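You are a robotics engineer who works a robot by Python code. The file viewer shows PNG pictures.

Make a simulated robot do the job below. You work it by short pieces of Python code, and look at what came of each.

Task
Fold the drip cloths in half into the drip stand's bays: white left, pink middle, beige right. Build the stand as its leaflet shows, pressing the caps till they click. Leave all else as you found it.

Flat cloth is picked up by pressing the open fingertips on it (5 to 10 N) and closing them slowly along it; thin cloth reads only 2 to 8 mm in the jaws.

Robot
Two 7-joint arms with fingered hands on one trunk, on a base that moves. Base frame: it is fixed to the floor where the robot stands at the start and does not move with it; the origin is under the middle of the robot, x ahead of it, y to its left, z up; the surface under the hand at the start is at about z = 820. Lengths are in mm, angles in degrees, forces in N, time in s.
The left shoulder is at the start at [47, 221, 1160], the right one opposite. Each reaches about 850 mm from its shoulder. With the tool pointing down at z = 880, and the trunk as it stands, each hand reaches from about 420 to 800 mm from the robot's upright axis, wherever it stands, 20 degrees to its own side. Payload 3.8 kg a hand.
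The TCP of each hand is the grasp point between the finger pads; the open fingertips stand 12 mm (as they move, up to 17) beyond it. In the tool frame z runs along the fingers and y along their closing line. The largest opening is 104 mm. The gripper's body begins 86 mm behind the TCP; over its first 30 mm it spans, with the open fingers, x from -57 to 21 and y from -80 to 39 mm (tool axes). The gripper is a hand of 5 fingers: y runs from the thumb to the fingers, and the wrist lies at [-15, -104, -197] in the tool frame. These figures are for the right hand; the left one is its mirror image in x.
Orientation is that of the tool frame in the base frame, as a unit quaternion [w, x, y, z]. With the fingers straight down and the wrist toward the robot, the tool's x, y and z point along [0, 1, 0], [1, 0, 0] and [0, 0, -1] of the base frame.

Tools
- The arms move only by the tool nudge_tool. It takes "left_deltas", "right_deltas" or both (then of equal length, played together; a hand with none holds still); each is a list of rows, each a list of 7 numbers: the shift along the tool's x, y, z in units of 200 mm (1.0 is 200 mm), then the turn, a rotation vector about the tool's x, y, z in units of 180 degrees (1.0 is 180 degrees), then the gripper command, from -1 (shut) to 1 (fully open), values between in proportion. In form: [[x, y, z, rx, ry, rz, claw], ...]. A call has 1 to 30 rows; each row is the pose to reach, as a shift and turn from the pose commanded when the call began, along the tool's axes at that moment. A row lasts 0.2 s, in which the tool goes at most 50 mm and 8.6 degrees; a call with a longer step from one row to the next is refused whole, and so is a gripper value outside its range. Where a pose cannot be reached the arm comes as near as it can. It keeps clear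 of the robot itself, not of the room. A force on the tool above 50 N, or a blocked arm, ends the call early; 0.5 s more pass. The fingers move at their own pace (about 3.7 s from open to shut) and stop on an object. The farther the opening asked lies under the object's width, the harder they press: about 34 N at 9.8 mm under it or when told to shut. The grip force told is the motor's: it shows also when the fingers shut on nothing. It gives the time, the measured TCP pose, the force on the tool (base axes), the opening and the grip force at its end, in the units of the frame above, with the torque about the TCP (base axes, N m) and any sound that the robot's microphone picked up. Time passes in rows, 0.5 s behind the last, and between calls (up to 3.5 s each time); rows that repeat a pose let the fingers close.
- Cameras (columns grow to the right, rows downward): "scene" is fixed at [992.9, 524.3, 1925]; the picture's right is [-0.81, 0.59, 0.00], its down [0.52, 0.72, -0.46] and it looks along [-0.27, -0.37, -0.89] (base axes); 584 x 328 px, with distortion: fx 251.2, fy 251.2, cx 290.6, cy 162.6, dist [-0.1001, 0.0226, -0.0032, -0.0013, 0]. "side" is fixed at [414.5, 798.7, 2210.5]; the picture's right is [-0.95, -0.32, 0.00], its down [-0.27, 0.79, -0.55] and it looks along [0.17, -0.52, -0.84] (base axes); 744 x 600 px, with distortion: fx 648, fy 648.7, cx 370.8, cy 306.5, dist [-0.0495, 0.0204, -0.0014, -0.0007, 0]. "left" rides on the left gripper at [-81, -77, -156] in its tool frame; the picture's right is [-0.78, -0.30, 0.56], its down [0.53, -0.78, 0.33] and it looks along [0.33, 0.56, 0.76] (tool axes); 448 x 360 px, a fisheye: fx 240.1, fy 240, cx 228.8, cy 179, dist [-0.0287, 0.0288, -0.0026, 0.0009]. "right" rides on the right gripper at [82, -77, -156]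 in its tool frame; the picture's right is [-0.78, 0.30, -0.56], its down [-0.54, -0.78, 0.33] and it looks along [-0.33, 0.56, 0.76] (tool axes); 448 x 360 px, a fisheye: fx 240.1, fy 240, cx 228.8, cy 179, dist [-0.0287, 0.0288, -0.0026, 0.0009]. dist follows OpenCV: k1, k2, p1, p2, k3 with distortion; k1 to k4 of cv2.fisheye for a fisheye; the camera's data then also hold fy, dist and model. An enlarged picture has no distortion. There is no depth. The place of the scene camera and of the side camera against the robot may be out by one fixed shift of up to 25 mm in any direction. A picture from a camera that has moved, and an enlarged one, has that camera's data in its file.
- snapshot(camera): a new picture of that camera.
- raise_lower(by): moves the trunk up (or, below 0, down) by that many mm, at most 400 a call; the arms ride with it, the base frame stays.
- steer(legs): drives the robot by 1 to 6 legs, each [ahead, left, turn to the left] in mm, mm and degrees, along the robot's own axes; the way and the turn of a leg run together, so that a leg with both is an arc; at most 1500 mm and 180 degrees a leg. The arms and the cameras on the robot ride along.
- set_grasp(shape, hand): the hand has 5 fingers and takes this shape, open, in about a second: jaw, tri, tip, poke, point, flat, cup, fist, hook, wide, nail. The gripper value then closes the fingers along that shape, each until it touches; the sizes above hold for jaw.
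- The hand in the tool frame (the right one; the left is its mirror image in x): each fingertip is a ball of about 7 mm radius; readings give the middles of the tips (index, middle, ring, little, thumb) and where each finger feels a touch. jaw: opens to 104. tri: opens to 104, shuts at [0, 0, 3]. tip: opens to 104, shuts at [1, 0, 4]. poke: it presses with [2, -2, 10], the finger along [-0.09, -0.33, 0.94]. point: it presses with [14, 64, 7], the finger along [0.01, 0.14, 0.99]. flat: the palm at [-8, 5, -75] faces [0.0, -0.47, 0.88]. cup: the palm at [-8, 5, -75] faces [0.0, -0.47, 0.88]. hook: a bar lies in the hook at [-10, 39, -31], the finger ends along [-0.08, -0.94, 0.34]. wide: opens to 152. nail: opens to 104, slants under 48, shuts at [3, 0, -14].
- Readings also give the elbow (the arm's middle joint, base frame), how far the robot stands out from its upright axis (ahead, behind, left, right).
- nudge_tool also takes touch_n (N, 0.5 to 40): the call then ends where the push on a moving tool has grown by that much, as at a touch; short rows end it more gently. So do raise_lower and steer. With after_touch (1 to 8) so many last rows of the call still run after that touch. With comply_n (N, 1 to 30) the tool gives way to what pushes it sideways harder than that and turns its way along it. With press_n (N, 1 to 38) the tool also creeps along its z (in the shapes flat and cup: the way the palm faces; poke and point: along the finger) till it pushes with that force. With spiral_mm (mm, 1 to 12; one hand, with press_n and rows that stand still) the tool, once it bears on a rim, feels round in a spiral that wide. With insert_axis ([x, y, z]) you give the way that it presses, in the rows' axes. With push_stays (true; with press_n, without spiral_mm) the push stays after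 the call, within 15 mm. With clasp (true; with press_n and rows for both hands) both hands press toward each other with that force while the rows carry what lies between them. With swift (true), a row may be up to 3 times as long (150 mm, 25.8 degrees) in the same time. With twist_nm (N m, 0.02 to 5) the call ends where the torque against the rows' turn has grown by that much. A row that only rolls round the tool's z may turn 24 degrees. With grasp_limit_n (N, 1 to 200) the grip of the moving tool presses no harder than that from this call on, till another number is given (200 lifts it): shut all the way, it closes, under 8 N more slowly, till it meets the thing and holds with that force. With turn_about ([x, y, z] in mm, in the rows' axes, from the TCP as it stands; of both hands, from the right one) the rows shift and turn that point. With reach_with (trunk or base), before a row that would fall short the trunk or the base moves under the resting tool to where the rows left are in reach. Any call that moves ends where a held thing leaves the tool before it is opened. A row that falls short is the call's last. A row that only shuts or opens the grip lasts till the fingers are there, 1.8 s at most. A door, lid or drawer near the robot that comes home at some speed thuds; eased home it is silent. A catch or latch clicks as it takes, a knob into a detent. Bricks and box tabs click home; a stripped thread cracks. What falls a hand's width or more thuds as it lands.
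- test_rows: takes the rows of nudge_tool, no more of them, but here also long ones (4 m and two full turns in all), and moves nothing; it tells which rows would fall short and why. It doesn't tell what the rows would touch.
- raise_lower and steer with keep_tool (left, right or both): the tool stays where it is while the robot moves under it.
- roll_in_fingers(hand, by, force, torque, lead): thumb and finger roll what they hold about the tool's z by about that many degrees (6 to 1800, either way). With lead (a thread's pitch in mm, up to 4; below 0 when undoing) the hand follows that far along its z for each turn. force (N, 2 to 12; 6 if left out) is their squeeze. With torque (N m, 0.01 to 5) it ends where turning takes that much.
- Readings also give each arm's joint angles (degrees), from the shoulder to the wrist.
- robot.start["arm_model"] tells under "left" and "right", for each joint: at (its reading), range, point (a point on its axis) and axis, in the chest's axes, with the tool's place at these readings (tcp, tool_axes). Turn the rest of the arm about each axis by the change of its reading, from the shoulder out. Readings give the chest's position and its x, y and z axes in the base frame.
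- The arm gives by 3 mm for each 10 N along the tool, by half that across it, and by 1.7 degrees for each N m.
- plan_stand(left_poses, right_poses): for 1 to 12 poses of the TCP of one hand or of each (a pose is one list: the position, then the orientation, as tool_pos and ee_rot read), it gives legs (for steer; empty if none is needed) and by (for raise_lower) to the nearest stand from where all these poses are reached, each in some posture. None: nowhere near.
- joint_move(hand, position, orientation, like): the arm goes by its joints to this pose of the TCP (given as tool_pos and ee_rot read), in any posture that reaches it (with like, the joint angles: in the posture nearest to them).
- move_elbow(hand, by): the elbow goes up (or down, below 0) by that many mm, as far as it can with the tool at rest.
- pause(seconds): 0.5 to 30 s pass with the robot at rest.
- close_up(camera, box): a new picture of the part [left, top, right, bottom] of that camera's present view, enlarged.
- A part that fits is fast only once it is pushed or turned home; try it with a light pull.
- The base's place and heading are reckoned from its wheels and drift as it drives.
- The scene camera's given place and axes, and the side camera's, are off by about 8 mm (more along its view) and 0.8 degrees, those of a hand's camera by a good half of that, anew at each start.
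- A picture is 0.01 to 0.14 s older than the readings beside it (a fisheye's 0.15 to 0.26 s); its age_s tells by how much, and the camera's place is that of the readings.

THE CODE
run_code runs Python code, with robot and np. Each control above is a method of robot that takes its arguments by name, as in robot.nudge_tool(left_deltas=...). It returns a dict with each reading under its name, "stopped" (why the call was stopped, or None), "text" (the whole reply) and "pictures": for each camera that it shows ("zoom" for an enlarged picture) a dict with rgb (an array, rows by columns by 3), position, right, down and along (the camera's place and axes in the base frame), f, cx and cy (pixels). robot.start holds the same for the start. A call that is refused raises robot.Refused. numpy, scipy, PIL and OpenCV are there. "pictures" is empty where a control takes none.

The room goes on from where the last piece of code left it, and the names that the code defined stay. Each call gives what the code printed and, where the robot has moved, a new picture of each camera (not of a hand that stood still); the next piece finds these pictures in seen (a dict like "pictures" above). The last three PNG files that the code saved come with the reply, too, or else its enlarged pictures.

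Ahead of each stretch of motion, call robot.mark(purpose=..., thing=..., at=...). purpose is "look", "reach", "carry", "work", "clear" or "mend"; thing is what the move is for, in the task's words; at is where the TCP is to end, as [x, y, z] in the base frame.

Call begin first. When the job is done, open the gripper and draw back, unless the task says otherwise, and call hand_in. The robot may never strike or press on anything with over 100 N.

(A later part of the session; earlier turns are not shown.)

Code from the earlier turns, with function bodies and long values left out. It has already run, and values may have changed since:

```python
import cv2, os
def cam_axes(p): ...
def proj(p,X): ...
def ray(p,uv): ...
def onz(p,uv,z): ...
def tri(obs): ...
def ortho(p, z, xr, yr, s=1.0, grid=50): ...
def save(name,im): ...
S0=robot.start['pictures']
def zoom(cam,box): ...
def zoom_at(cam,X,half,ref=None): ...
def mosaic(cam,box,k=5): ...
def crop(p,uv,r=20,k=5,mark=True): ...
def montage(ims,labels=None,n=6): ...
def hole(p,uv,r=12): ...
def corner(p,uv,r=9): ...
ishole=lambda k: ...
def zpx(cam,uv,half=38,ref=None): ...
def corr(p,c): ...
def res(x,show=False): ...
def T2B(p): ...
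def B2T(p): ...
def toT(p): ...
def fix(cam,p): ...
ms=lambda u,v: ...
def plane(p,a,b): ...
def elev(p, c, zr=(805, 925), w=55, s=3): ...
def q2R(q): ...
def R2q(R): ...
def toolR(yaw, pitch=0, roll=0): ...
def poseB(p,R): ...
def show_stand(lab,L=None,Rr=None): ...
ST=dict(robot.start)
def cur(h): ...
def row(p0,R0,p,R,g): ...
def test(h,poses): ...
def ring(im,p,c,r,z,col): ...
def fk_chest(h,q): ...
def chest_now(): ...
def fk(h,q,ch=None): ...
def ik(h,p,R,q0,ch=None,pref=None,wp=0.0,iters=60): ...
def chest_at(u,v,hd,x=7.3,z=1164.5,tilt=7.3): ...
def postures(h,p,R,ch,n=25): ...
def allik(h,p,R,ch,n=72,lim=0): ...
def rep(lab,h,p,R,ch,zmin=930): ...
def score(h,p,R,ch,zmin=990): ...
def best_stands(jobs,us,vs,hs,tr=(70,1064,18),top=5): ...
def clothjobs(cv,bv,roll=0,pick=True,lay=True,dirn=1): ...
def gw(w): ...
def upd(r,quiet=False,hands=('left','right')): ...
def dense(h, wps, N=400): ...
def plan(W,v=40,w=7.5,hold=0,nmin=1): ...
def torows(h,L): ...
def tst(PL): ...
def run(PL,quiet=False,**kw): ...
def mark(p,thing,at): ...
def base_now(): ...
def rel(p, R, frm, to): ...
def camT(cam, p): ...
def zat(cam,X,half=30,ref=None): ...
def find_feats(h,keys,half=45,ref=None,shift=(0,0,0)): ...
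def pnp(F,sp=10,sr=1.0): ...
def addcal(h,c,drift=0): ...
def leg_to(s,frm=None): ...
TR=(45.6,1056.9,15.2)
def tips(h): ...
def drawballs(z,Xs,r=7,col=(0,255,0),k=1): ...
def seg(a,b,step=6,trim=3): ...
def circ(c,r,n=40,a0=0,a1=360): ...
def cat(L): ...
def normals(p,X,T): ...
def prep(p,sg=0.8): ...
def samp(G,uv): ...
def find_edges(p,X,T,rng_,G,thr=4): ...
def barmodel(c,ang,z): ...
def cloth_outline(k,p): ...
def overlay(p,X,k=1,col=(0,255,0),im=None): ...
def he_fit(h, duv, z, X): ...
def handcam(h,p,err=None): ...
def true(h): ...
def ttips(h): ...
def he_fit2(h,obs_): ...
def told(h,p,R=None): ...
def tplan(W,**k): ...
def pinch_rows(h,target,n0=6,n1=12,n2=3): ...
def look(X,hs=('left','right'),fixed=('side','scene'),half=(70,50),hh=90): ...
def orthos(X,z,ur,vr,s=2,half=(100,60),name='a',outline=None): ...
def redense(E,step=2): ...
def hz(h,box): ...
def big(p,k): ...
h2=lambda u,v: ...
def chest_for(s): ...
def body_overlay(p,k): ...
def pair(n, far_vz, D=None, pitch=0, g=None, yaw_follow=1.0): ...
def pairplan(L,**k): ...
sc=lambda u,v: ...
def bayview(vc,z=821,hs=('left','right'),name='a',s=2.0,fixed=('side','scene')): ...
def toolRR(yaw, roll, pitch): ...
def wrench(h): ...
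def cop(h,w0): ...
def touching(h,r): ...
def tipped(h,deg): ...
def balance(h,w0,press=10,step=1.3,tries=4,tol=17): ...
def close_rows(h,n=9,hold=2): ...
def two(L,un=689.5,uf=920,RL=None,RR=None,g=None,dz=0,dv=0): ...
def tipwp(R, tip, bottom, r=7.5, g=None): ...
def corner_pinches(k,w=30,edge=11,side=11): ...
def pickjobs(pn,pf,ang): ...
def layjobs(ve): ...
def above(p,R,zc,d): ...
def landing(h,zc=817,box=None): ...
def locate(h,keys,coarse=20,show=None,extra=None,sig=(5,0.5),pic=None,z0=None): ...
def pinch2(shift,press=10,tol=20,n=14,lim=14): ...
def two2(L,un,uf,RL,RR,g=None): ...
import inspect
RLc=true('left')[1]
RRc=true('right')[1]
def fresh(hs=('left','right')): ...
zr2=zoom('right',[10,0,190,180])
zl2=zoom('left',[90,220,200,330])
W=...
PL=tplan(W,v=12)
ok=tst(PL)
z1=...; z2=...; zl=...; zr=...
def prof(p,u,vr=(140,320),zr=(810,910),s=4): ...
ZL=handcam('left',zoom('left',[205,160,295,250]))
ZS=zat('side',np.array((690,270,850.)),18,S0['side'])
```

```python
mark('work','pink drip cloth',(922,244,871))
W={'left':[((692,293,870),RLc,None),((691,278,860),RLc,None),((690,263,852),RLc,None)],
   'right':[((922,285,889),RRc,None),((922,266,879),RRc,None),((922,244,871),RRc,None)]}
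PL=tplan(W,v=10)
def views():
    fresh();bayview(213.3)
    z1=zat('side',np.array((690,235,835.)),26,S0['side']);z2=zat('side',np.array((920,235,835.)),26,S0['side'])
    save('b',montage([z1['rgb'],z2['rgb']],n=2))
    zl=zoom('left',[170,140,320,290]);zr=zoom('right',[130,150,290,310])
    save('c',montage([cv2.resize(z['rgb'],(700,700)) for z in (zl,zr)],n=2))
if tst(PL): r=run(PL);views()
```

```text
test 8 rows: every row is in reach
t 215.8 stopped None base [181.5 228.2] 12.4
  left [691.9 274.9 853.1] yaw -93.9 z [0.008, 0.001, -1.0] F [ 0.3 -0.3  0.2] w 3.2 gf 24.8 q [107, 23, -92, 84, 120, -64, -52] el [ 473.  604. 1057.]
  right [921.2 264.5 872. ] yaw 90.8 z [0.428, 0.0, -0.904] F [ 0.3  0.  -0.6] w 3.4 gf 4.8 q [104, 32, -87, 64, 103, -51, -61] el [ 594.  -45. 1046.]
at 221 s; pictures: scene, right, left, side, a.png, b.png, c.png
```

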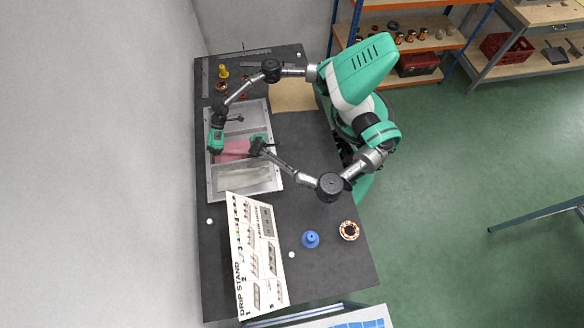

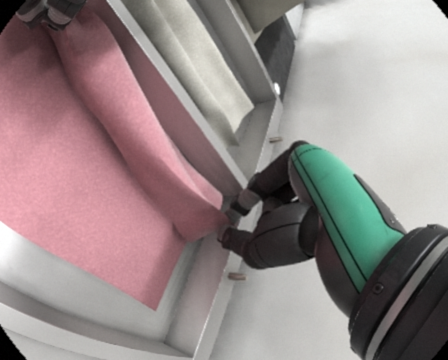

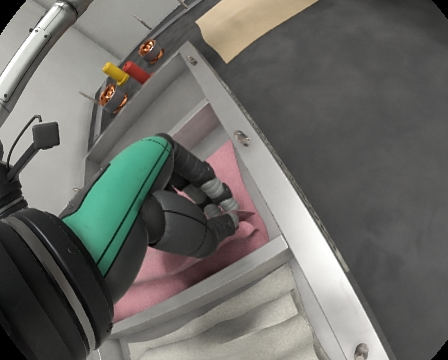

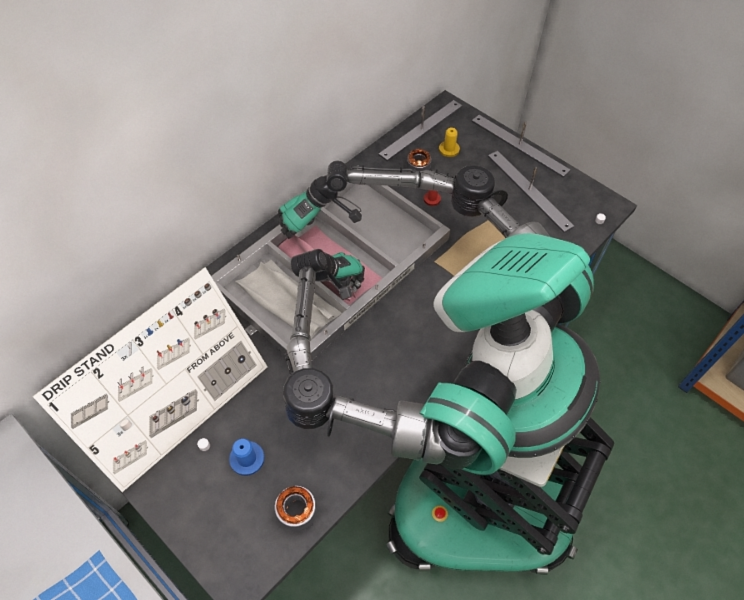

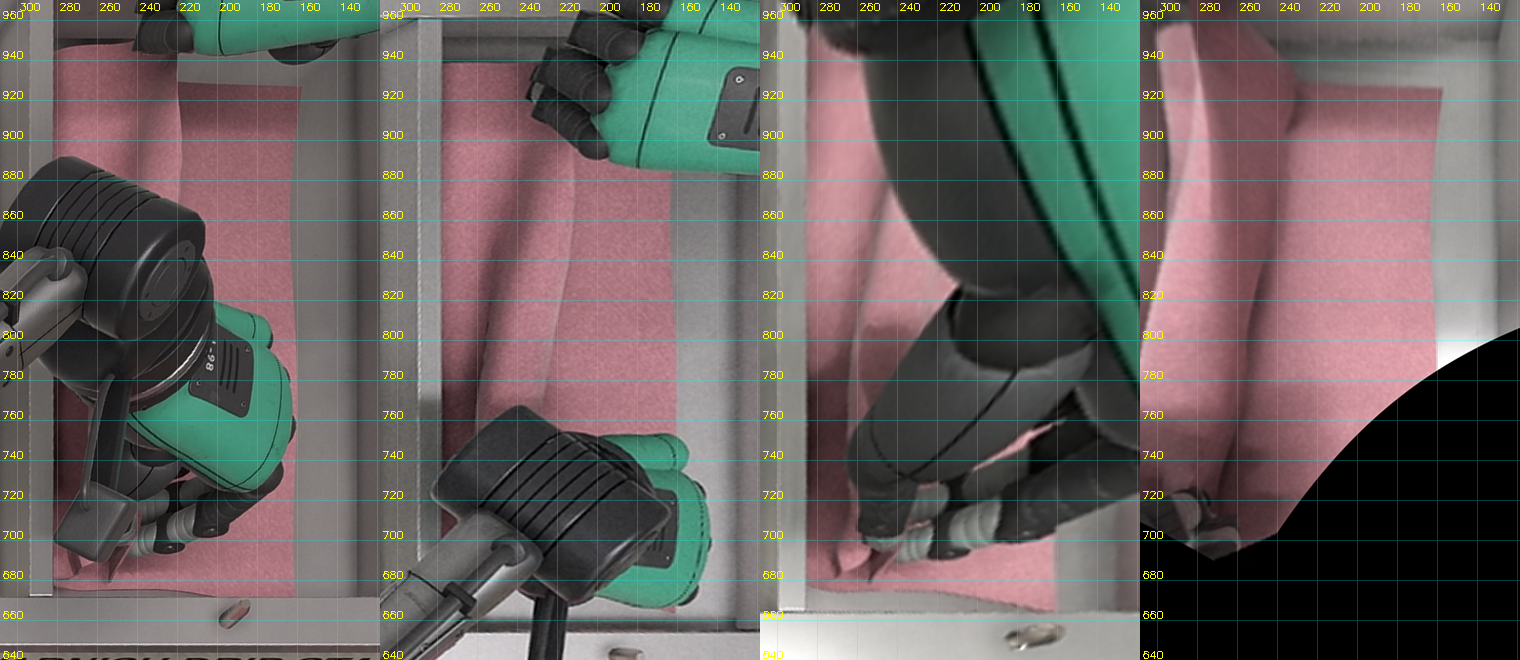

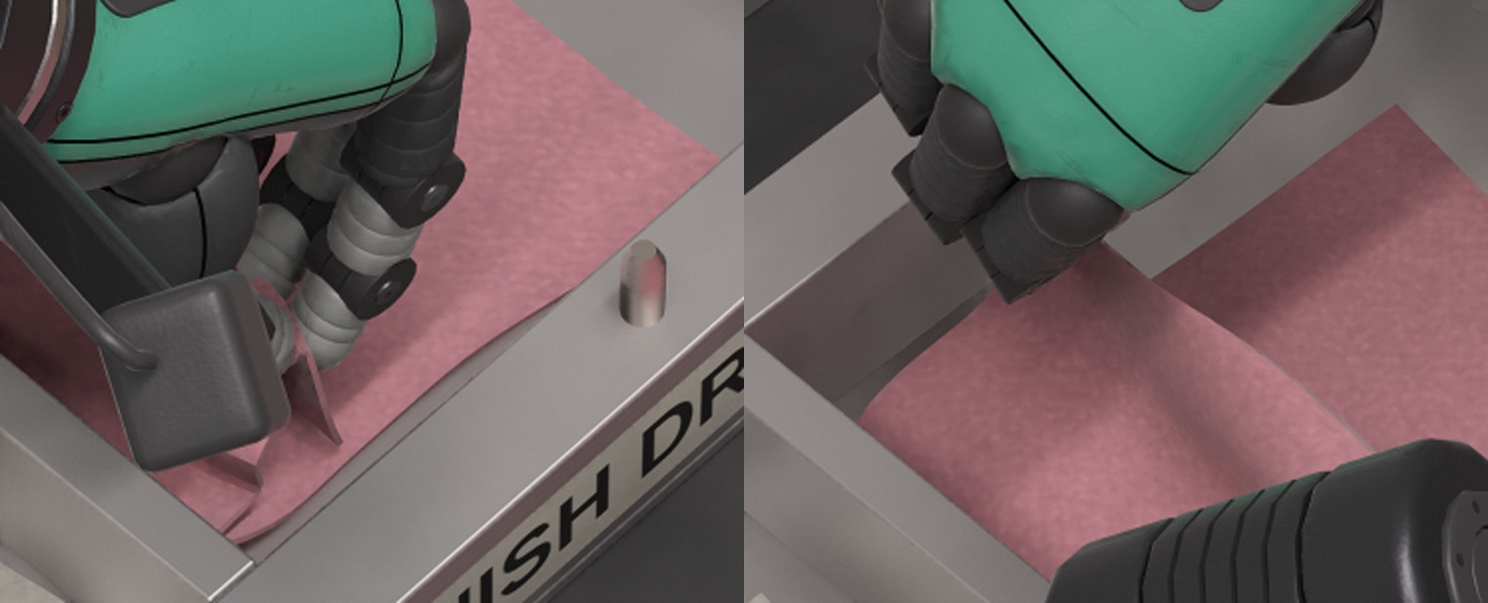

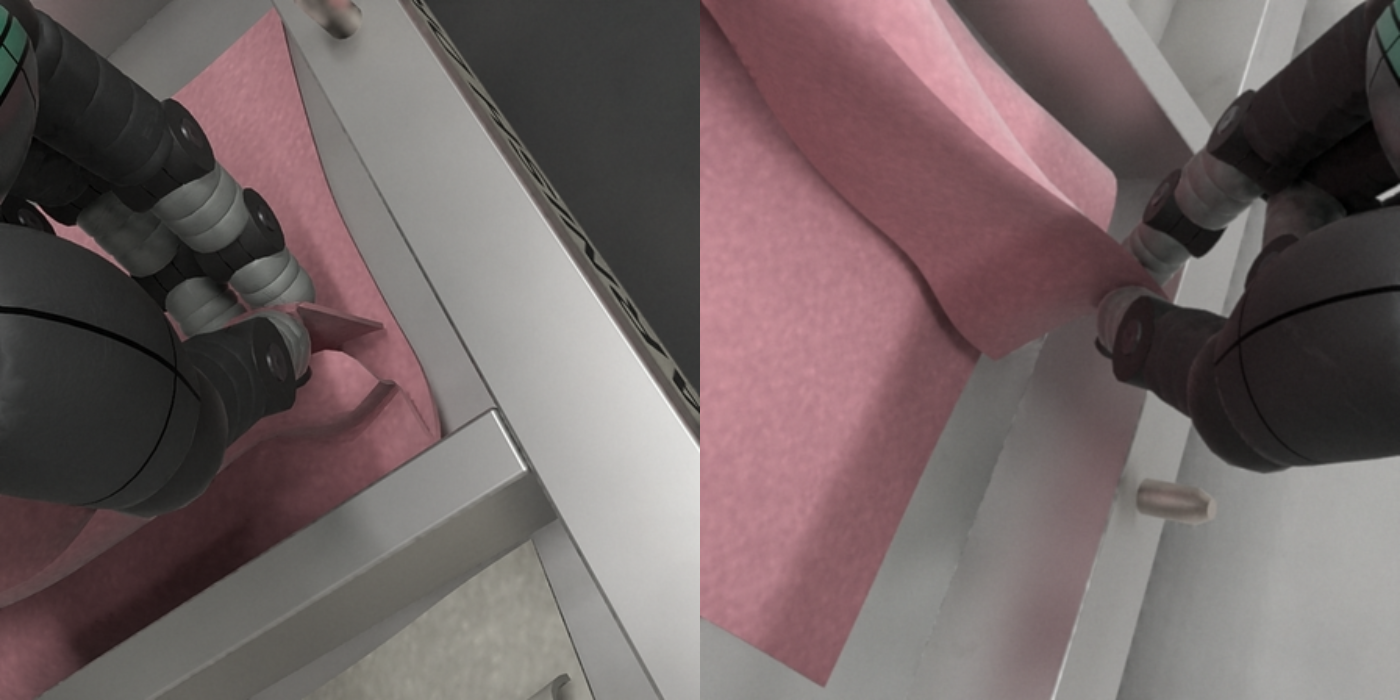

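```python
W={'left':[((690,269,846),RLc,None),((690,271,840),RLc,None),((690,265,834),RLc,None)],
   'right':[((920,252,859),RRc,None),((918,255,846),RRc,None),((917,247,836),RRc,None)]}
PL=tplan(W,v=6)
if tst(PL): r=run(PL,touch_n=6);views()
```

```text
test 8 rows: every row is in reach
t 227.9 stopped None base [181.5 228.2] 12.4
  left [691.9 277.6 836.1] yaw -93.9 z [0.008, 0.001, -1.0] F [0.3 0.7 1.7] w 3.2 gf 24.9 q [105, 23, -93, 84, 119, -63, -53] el [ 472.  605. 1048.]
  right [916.6 267.8 837.7] yaw 90.9 z [0.429, -0.001, -0.903] F [-0.3 -0.5  0.6] w 3.4 gf 4.8 q [101, 33, -87, 66, 101, -48, -61] el [ 593.  -46. 1030.]
at 228 s; pictures: scene, right, left, side, a.png, b.png, c.png
```

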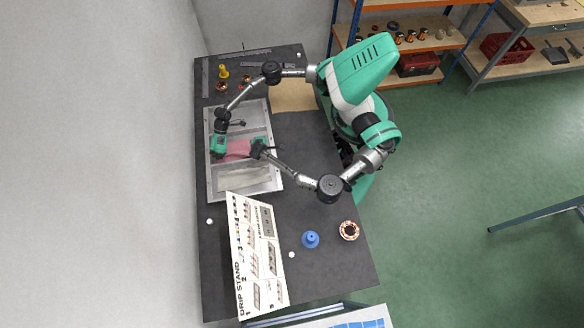

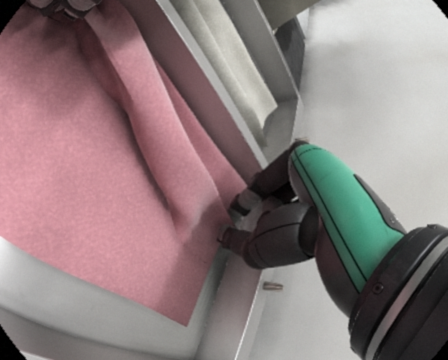

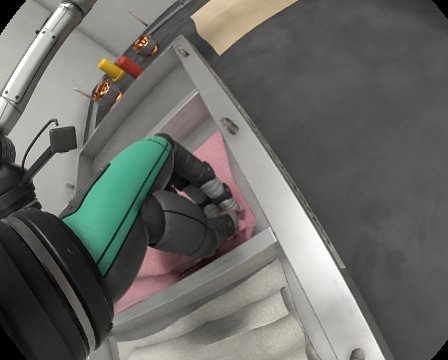

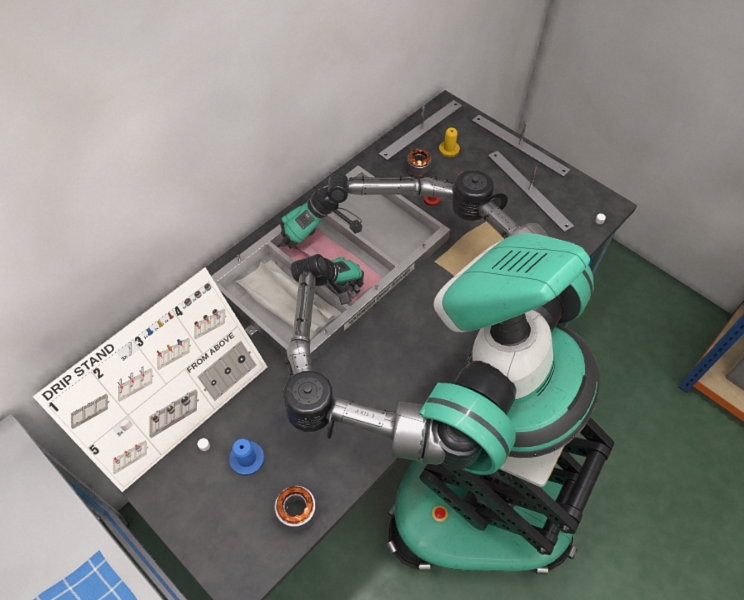

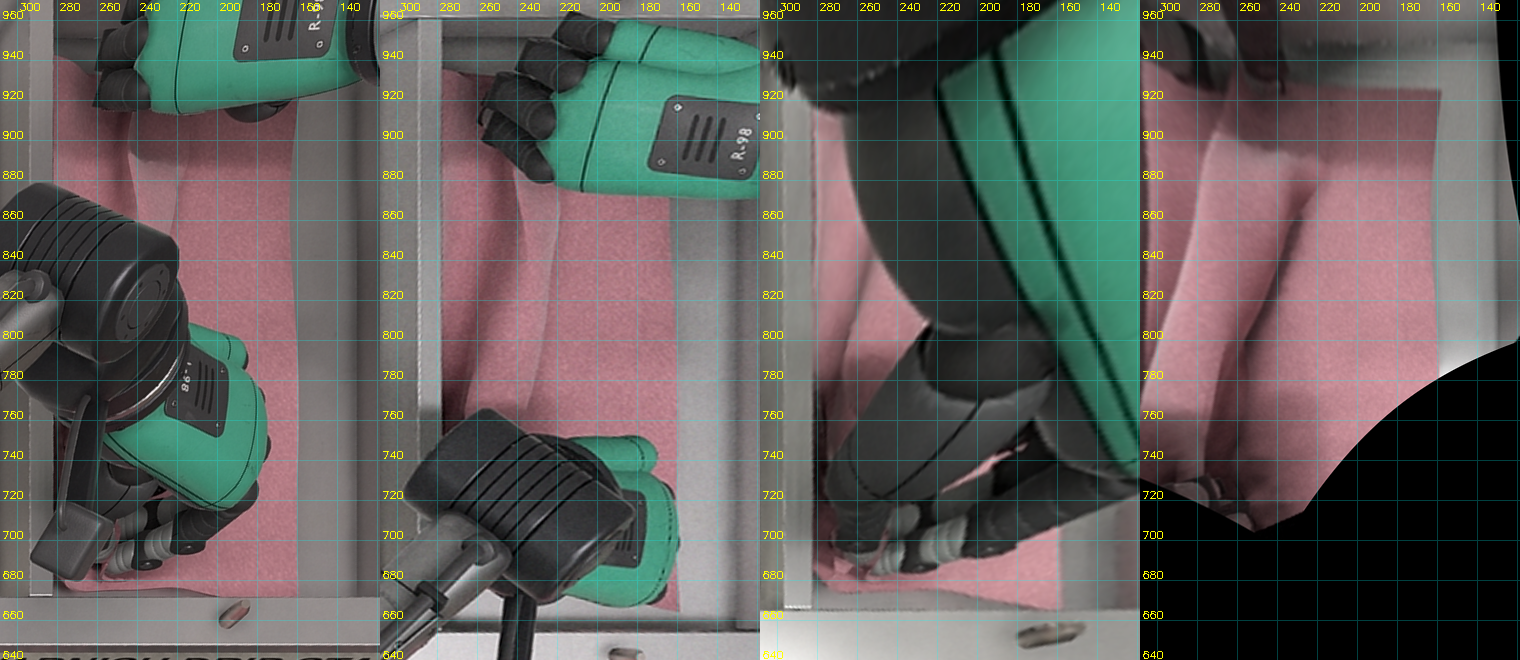

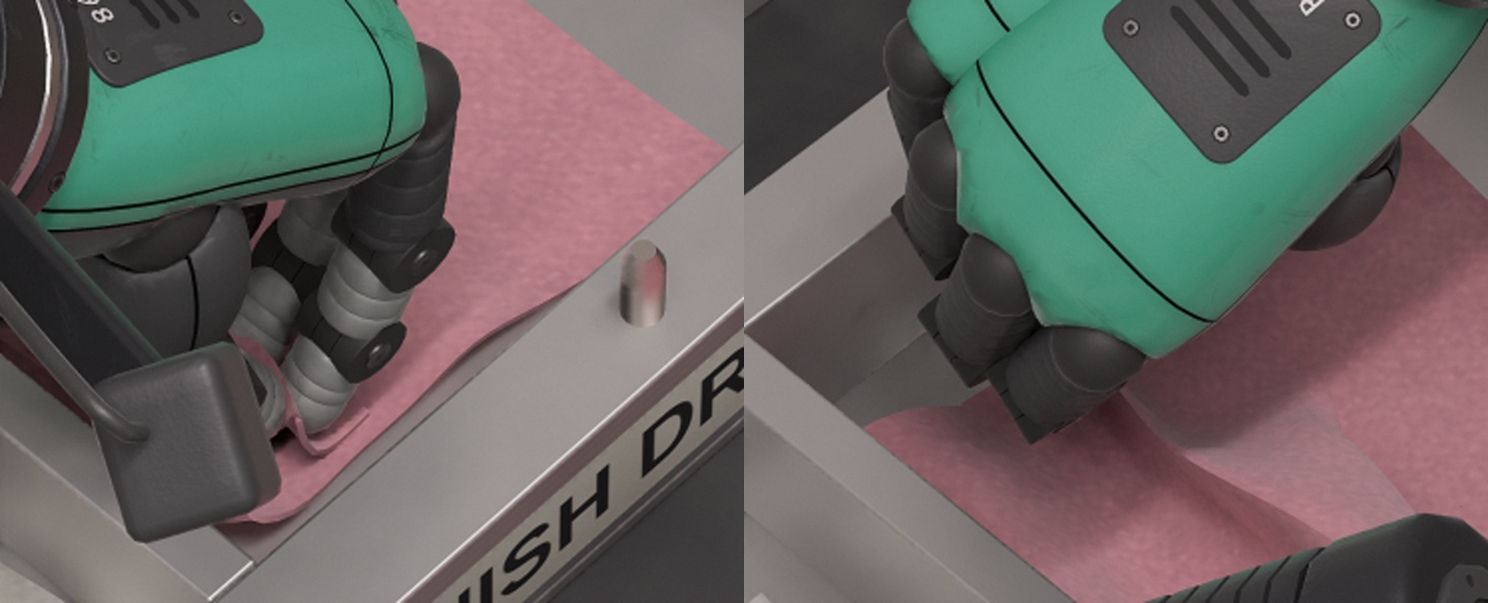

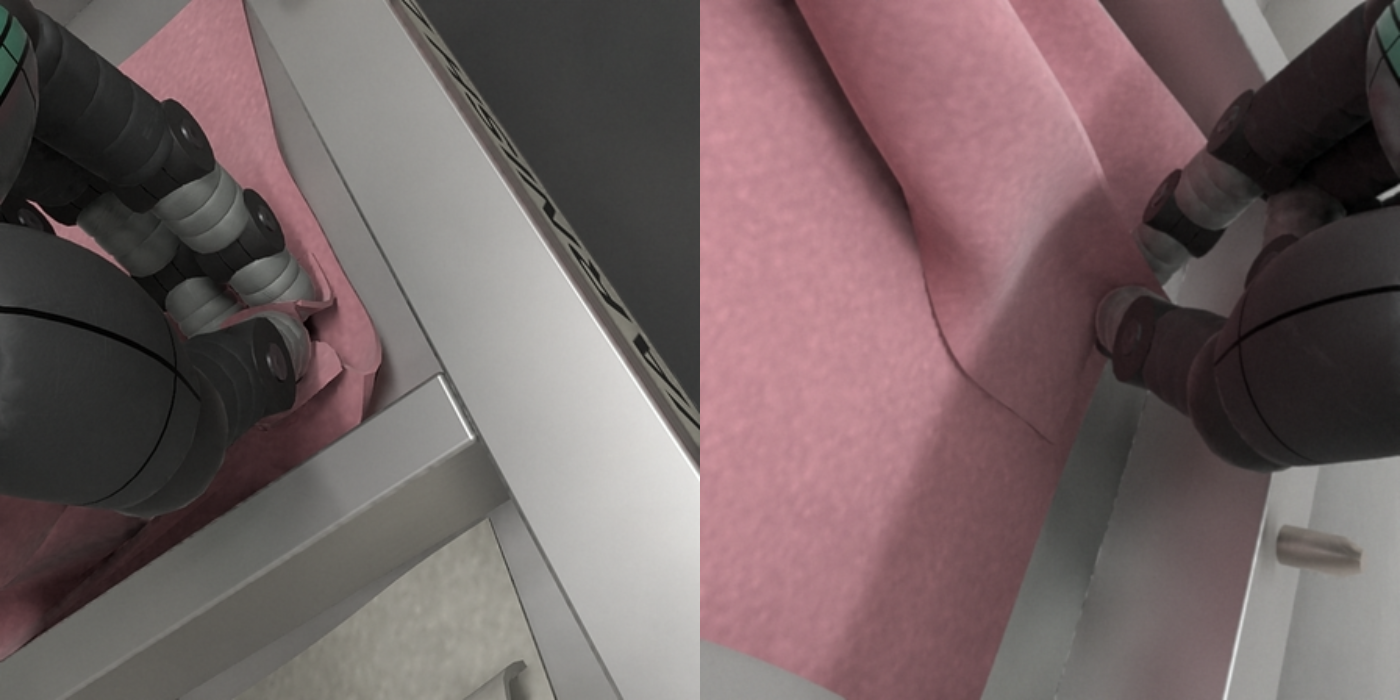

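```python
W={'left':[((686,259,838),RLc,None),((684,246,838),RLc,None)],
   'right':[((921,241,837),RRc,None),((922,225,837),RRc,None)]}
PL=tplan(W,v=7)
if tst(PL): r=run(PL);views()
```

```text
test 5 rows: every row is in reach
t 229.7 stopped None base [181.5 228.2] 12.4
  left [685.7 259.  839.4] yaw -93.9 z [0.008, 0.001, -1.0] F [ 1.4 -0.2  0.5] w 3.2 gf 25.2 q [107, 21, -94, 84, 119, -61, -51] el [ 476.  598. 1054.]
  right [921.3 245.8 838.8] yaw 90.8 z [0.428, 0.0, -0.904] F [-1.3  0.3  0.7] w 3.4 gf 4.9 q [100, 35, -85, 66, 102, -49, -63] el [ 590.  -58. 1028.]
at 230 s; pictures: scene, right, left, side, a.png, b.png, c.png
```

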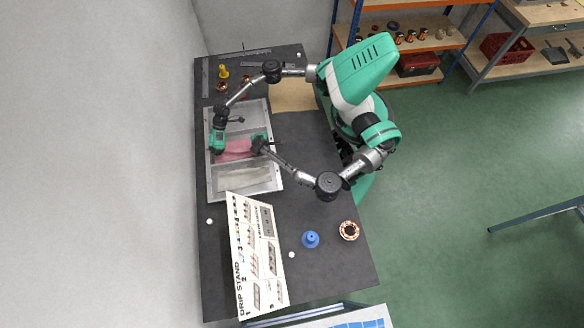

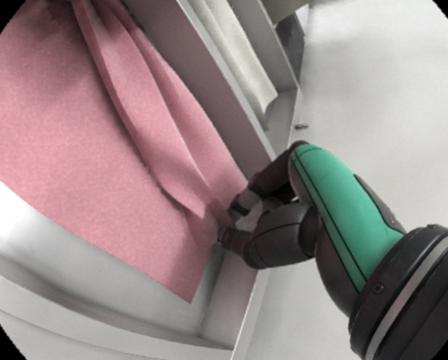

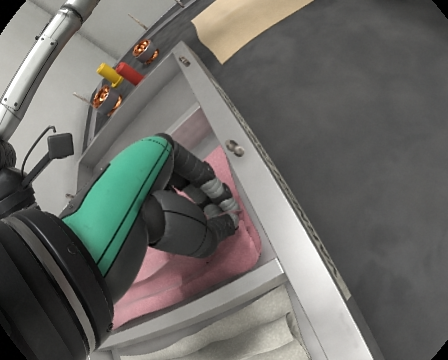

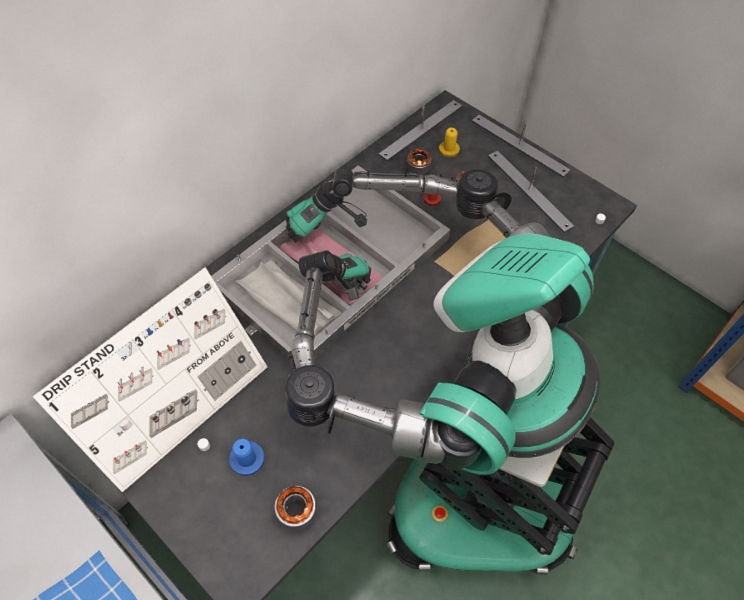

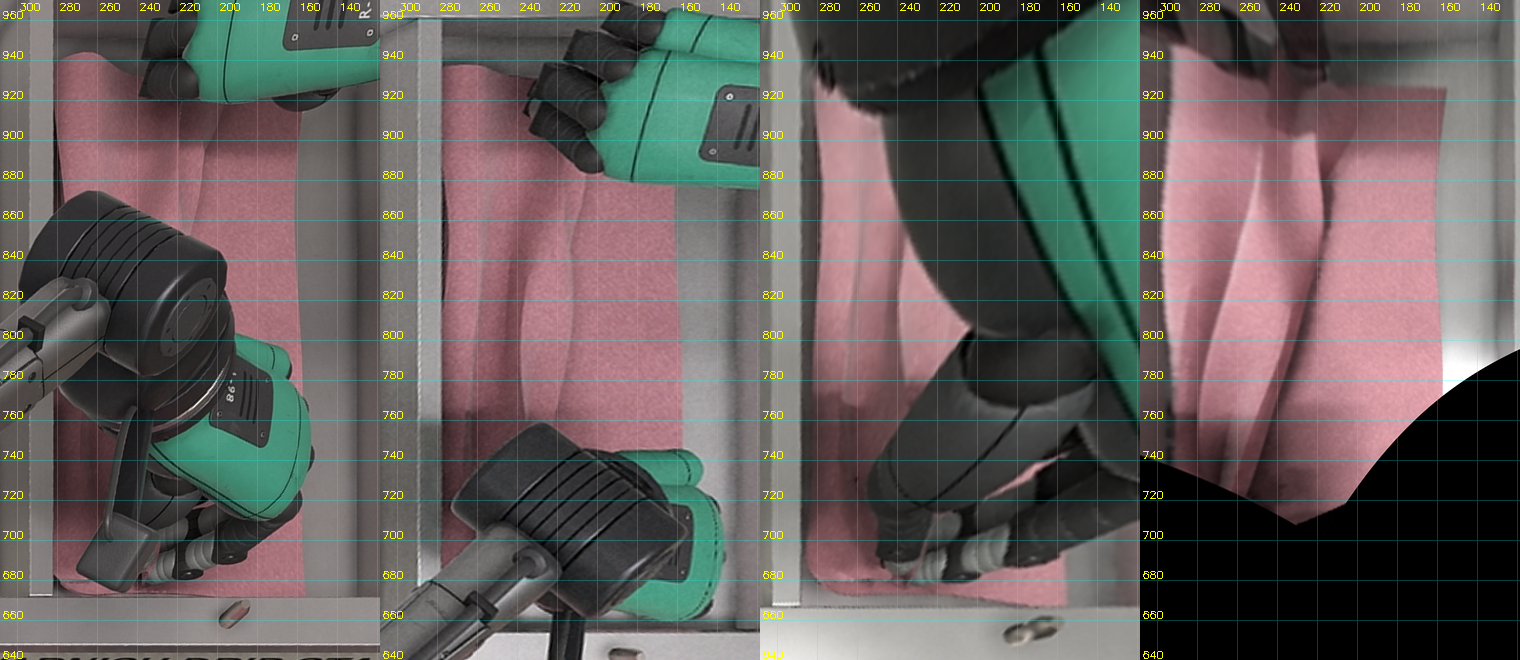

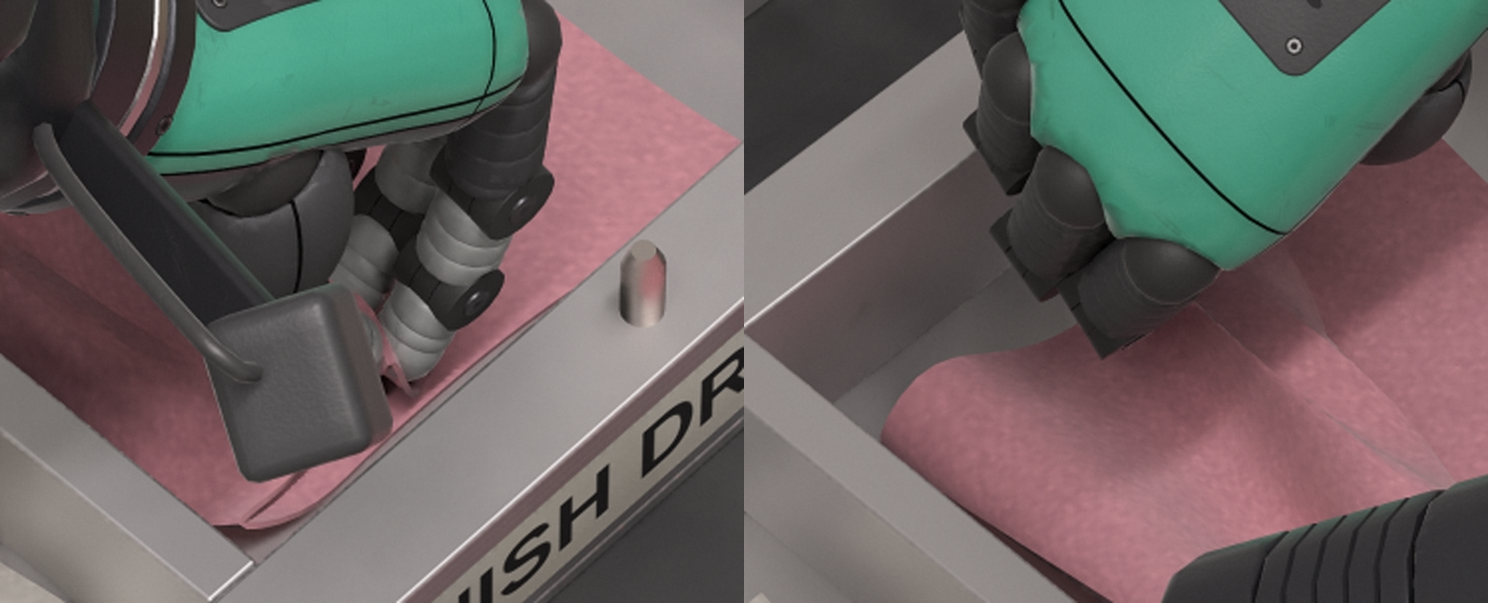

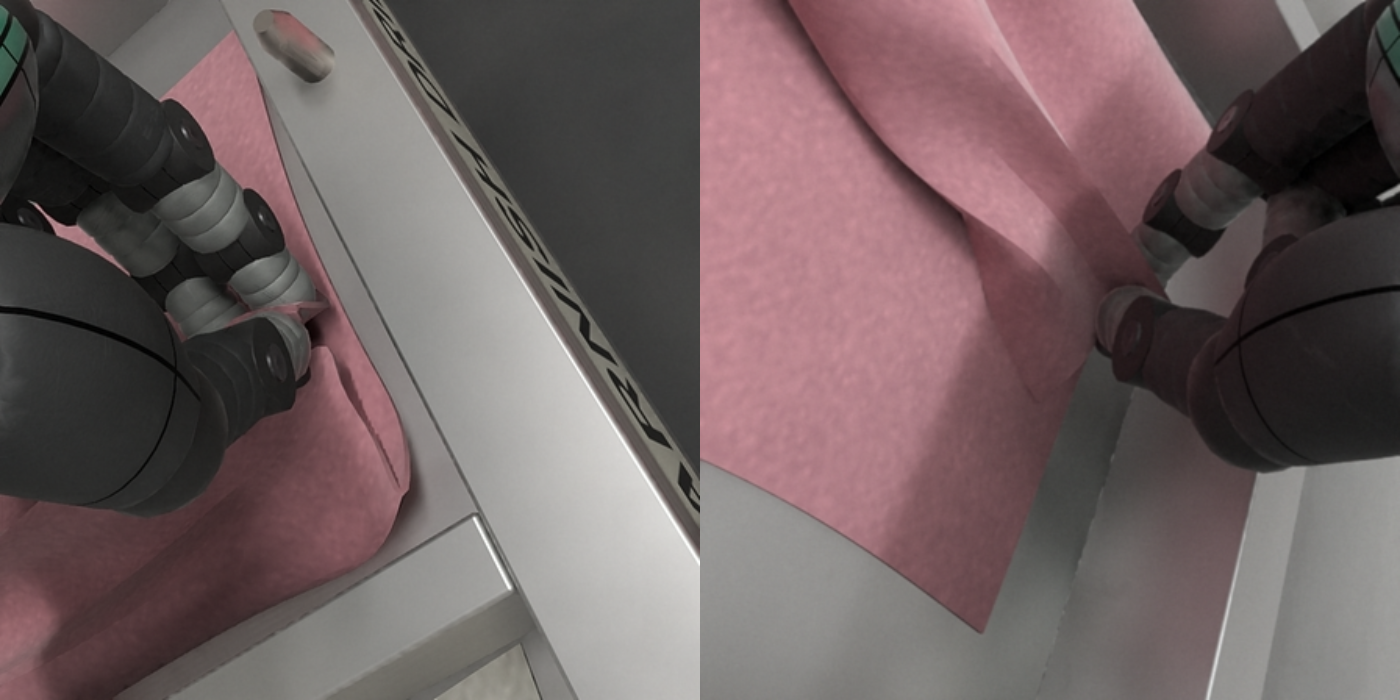

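```python
mark('mend','pink drip cloth',(920,206,874))
W={'left':[((685.5,242,850),RLc,None),((686,228,855),RLc,None)],
   'right':[((920.5,226,865),RRc,None),((920,206,875),RRc,None)]}
PL=tplan(W,v=9)
if tst(PL): r=run(PL);views()
```

```text
test 7 rows: every row is in reach
t 231.4 stopped None base [181.5 228.2] 12.4
  left [687.9 241.2 856. ] yaw -93.9 z [0.008, 0.001, -1.0] F [0.2 0.7 0.1] w 3.2 gf 25.5 q [108, 18, -92, 83, 119, -62, -49] el [ 483.  584. 1059.]
  right [920.  226.4 876.3] yaw 90.9 z [0.428, 0.001, -0.904] F [-0.5 -0.5  0.5] w 3.4 gf 3.9 q [104, 38, -86, 68, 104, -53, -63] el [ 586.  -73. 1044.]
at 232 s; pictures: scene, right, left, side, a.png, b.png, c.png
```

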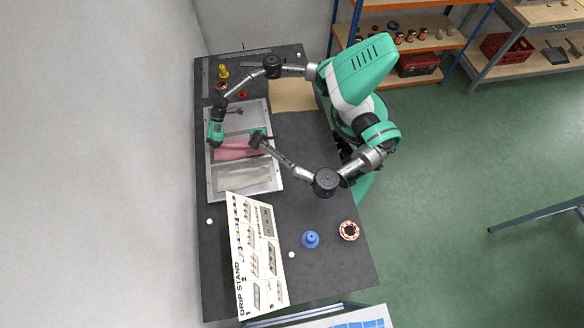

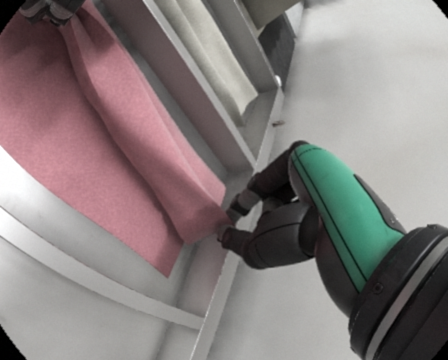

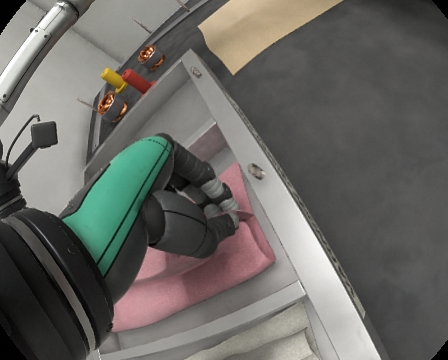

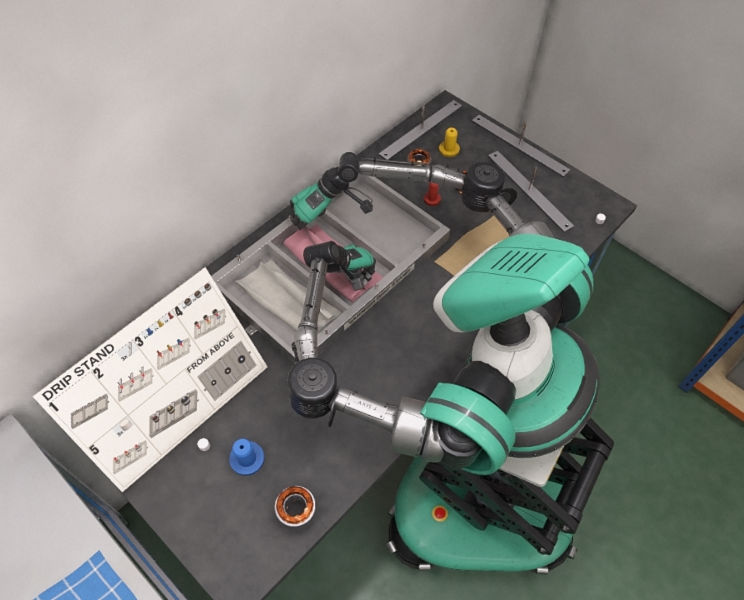

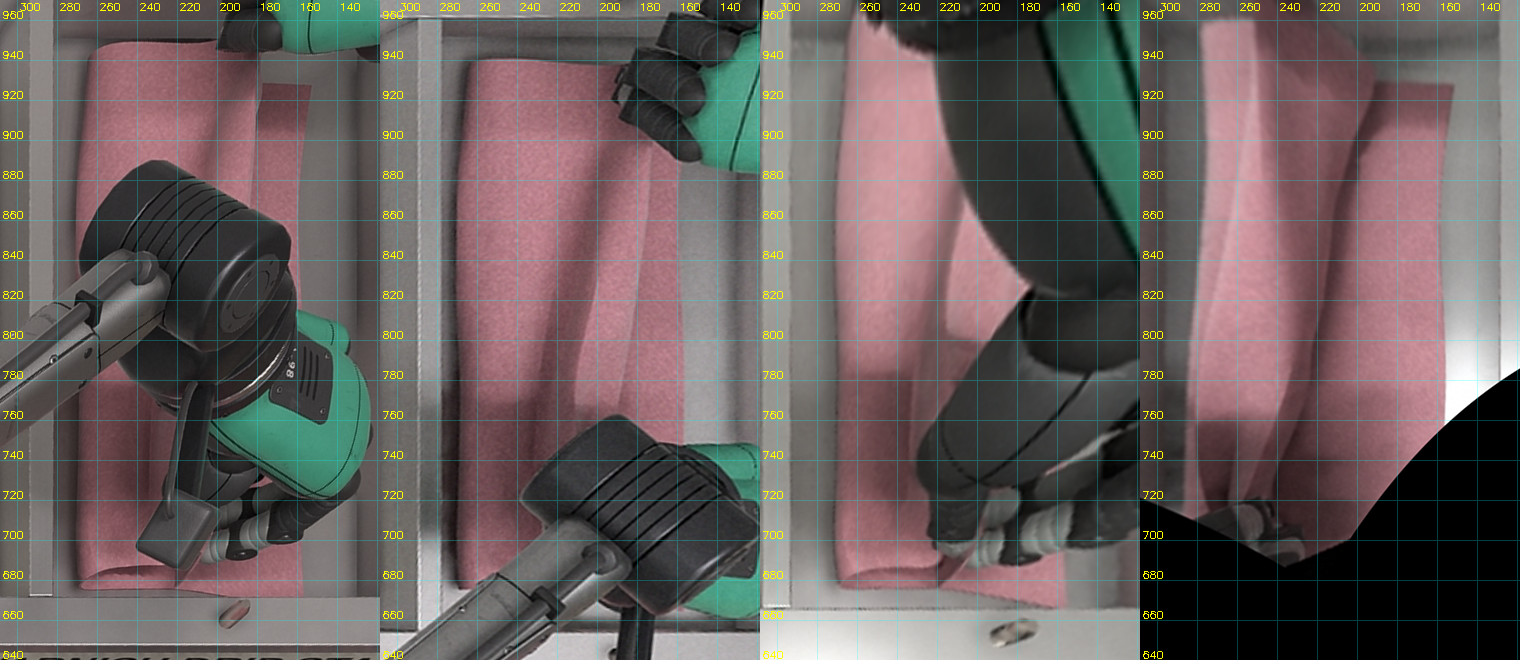

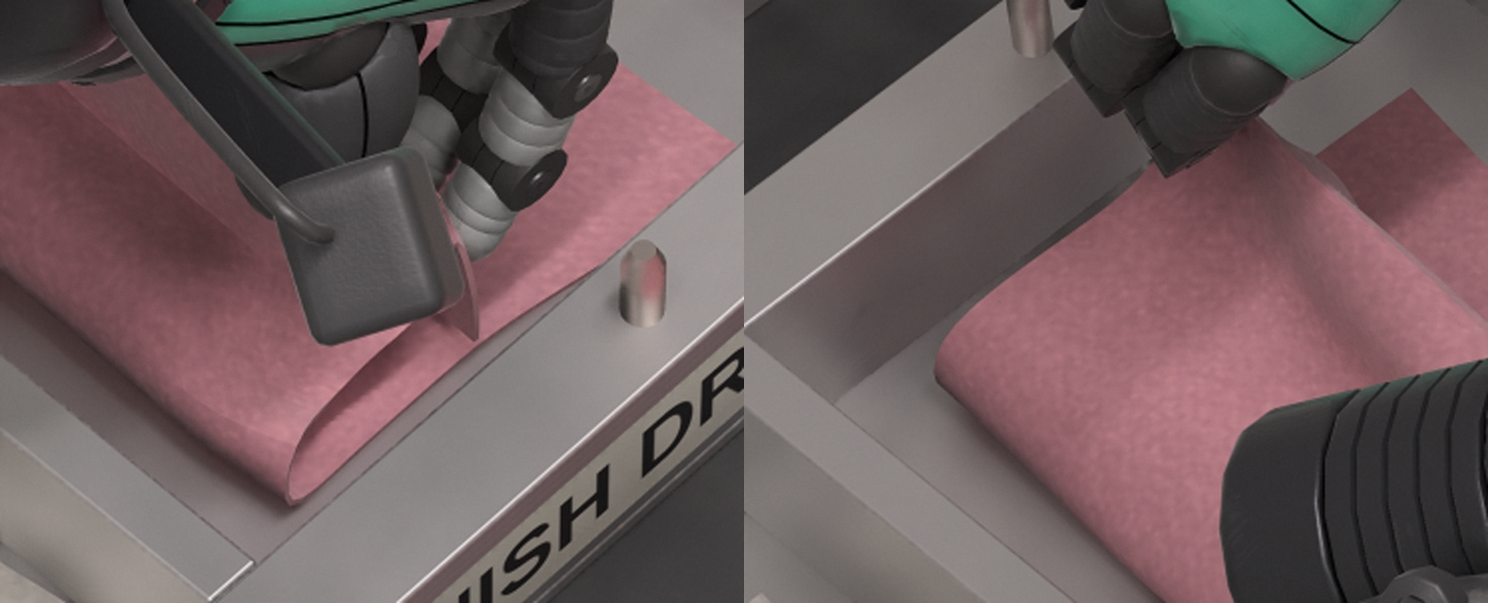

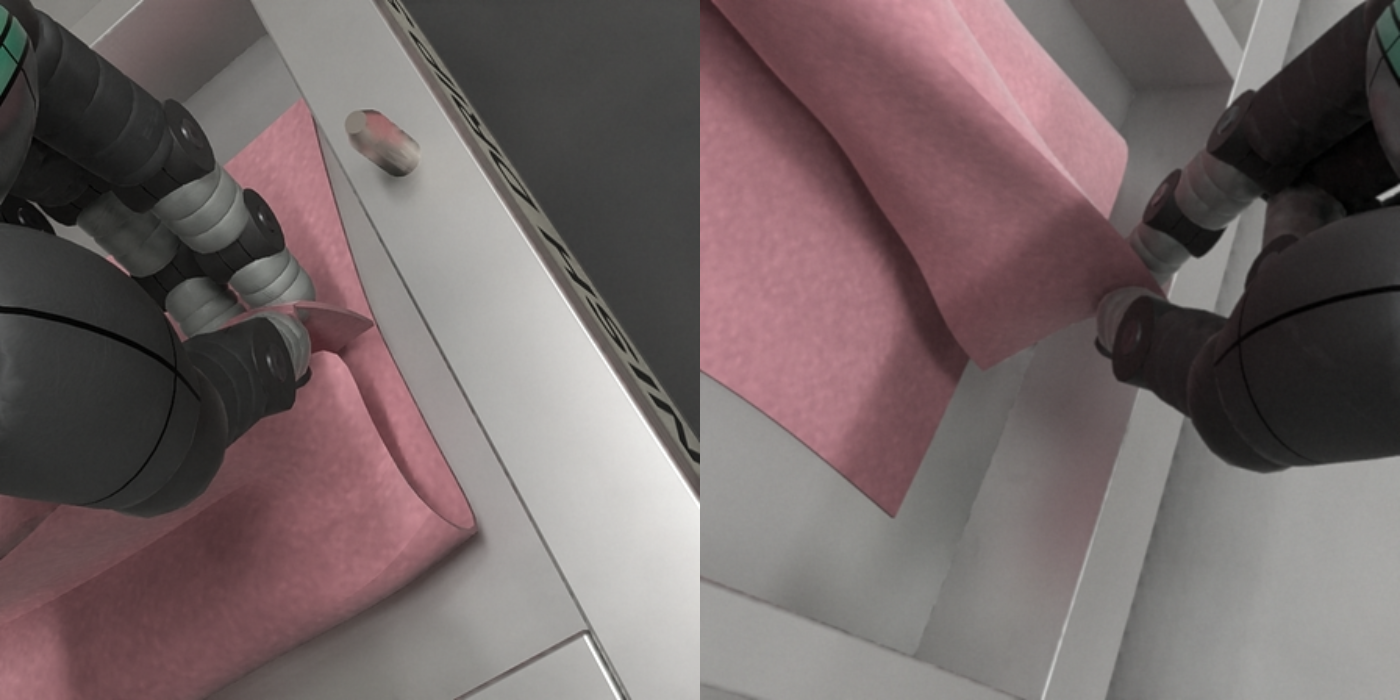

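```python
vm=205
jobs=[('left',(349,vm+130,1010),toolR(-90)),('left',(349,vm-90,828),toolR(-90)),('left',(360,vm,826),toolR(-90)),('left',(360,vm,1000),toolR(-90)),
      ('right',(575,vm+130,1035),toolR(90,0,-25)),('right',(575,vm-90,828),toolR(90,0,-25)),('right',(570,vm,826),toolR(90)),('right',(570,vm,1000),toolR(90))]
best_stands(jobs,[-40,-15,10,35,60],[200,240,280,320],[0,6,12,18],TR,top=8)
# final lay with the midline hold, moving to the right
for roll in(0,-10,-15):
    jobs=[('left',(699,280,960),toolR(-90)),('left',(699,180,832),toolR(-90)),('right',(909,280,960),toolR(90,0,roll)),('right',(909,180,832),toolR(90,0,roll))]
    print(roll);best_stands(jobs,[183],[180,210,240,270,300],[6,12],TR,top=3)
```

```text
33 (-40, 200, 12, array([33., 37., 33., 39., 48., 37., 49., 39.]))
   29 (-40, 280, 6, array([29., 30., 35., 41., 49., 44., 49., 35.]))
   29 (-40, 240, 12, array([33., 29., 36., 43., 49., 38., 46., 39.]))
   29 (-40, 200, 18, array([37., 29., 39., 42., 49., 32., 48., 36.]))
   28 (-40, 240, 6, array([28., 37., 30., 37., 47., 43., 47., 37.]))
   28 (-15, 240, 12, array([28., 30., 31., 37., 49., 32., 47., 36.]))
   27 (-15, 200, 12, array([28., 34., 27., 34., 47., 31., 51., 40.]))
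   27 (-40, 200, 6, array([28., 33., 27., 34., 41., 43., 44., 33.]))
0
   -20 (183, 300, 12, array([ 35.,  19., -20.]))
   -20 (183, 270, 12, array([ 39.,  24., -20.]))
   -21 (183, 240, 12, array([ 42.,  29., -21.]))
-10
   12 (183, 300, 12, array([35., 19., 12., 19.]))
   10 (183, 270, 12, array([39., 24., 10., 20.]))
   7 (183, 240, 12, array([42., 29.,  7., 19.]))
-15
   19 (183, 300, 12, array([35., 19., 21., 28.]))
   18 (183, 270, 12, array([39., 24., 18., 28.]))
   15 (183, 240, 12, array([42., 29., 15., 28.]))
at 232 s; pictures: none, as the robot has not moved
```

```python
mark('mend','pink drip cloth',(915,215,1106))
RL0=toolR(-90);RR0=toolR(90,0,-25)
W={'left':[((688,232,900),RLc,None),((689,215,990),RL0,None),((689,215,1082),RL0,None)],
   'right':[((917,222,922),RRc,None),((915,212,1014),RR0,None),((915,215,1106),RR0,None)]}
PL=tplan(W,v=22)
if tst(PL):
    r=run(PL);fresh()
    print(ST['left_grip_width'],ST['right_grip_width'],ST['right_gripper_force'])
    save('a',zat('side',np.array((800,215,950.)),70,S0['side'])['rgb']);save('b',zat('scene',np.array((800,215,950.)),50,S0['scene'])['rgb'])
```

```text
test 12 rows: every row is in reach
t 234.4 stopped None base [181.5 228.2] 12.4
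  left [ 691.4  227.4 1083.5] yaw -89.8 z [-0.001, -0.004, -1.0] F [ 0.4 -0.1 -0.3] w 3.2 gf 24.8 q [127, 9, -82, 64, 130, -82, -40] el [ 476.  537. 1162.]
  right [ 913.4  236.6 1107.1] yaw 91.4 z [0.431, 0.009, -0.903] F [-0.2  0.1  0.2] w 3.4 gf 4.2 q [125, 25, -79, 45, 108, -77, -64] el [ 584.   -9. 1147.]
3.2 3.4 4.2
at 236 s; pictures: scene, right, left, side, a.png, b.png
```

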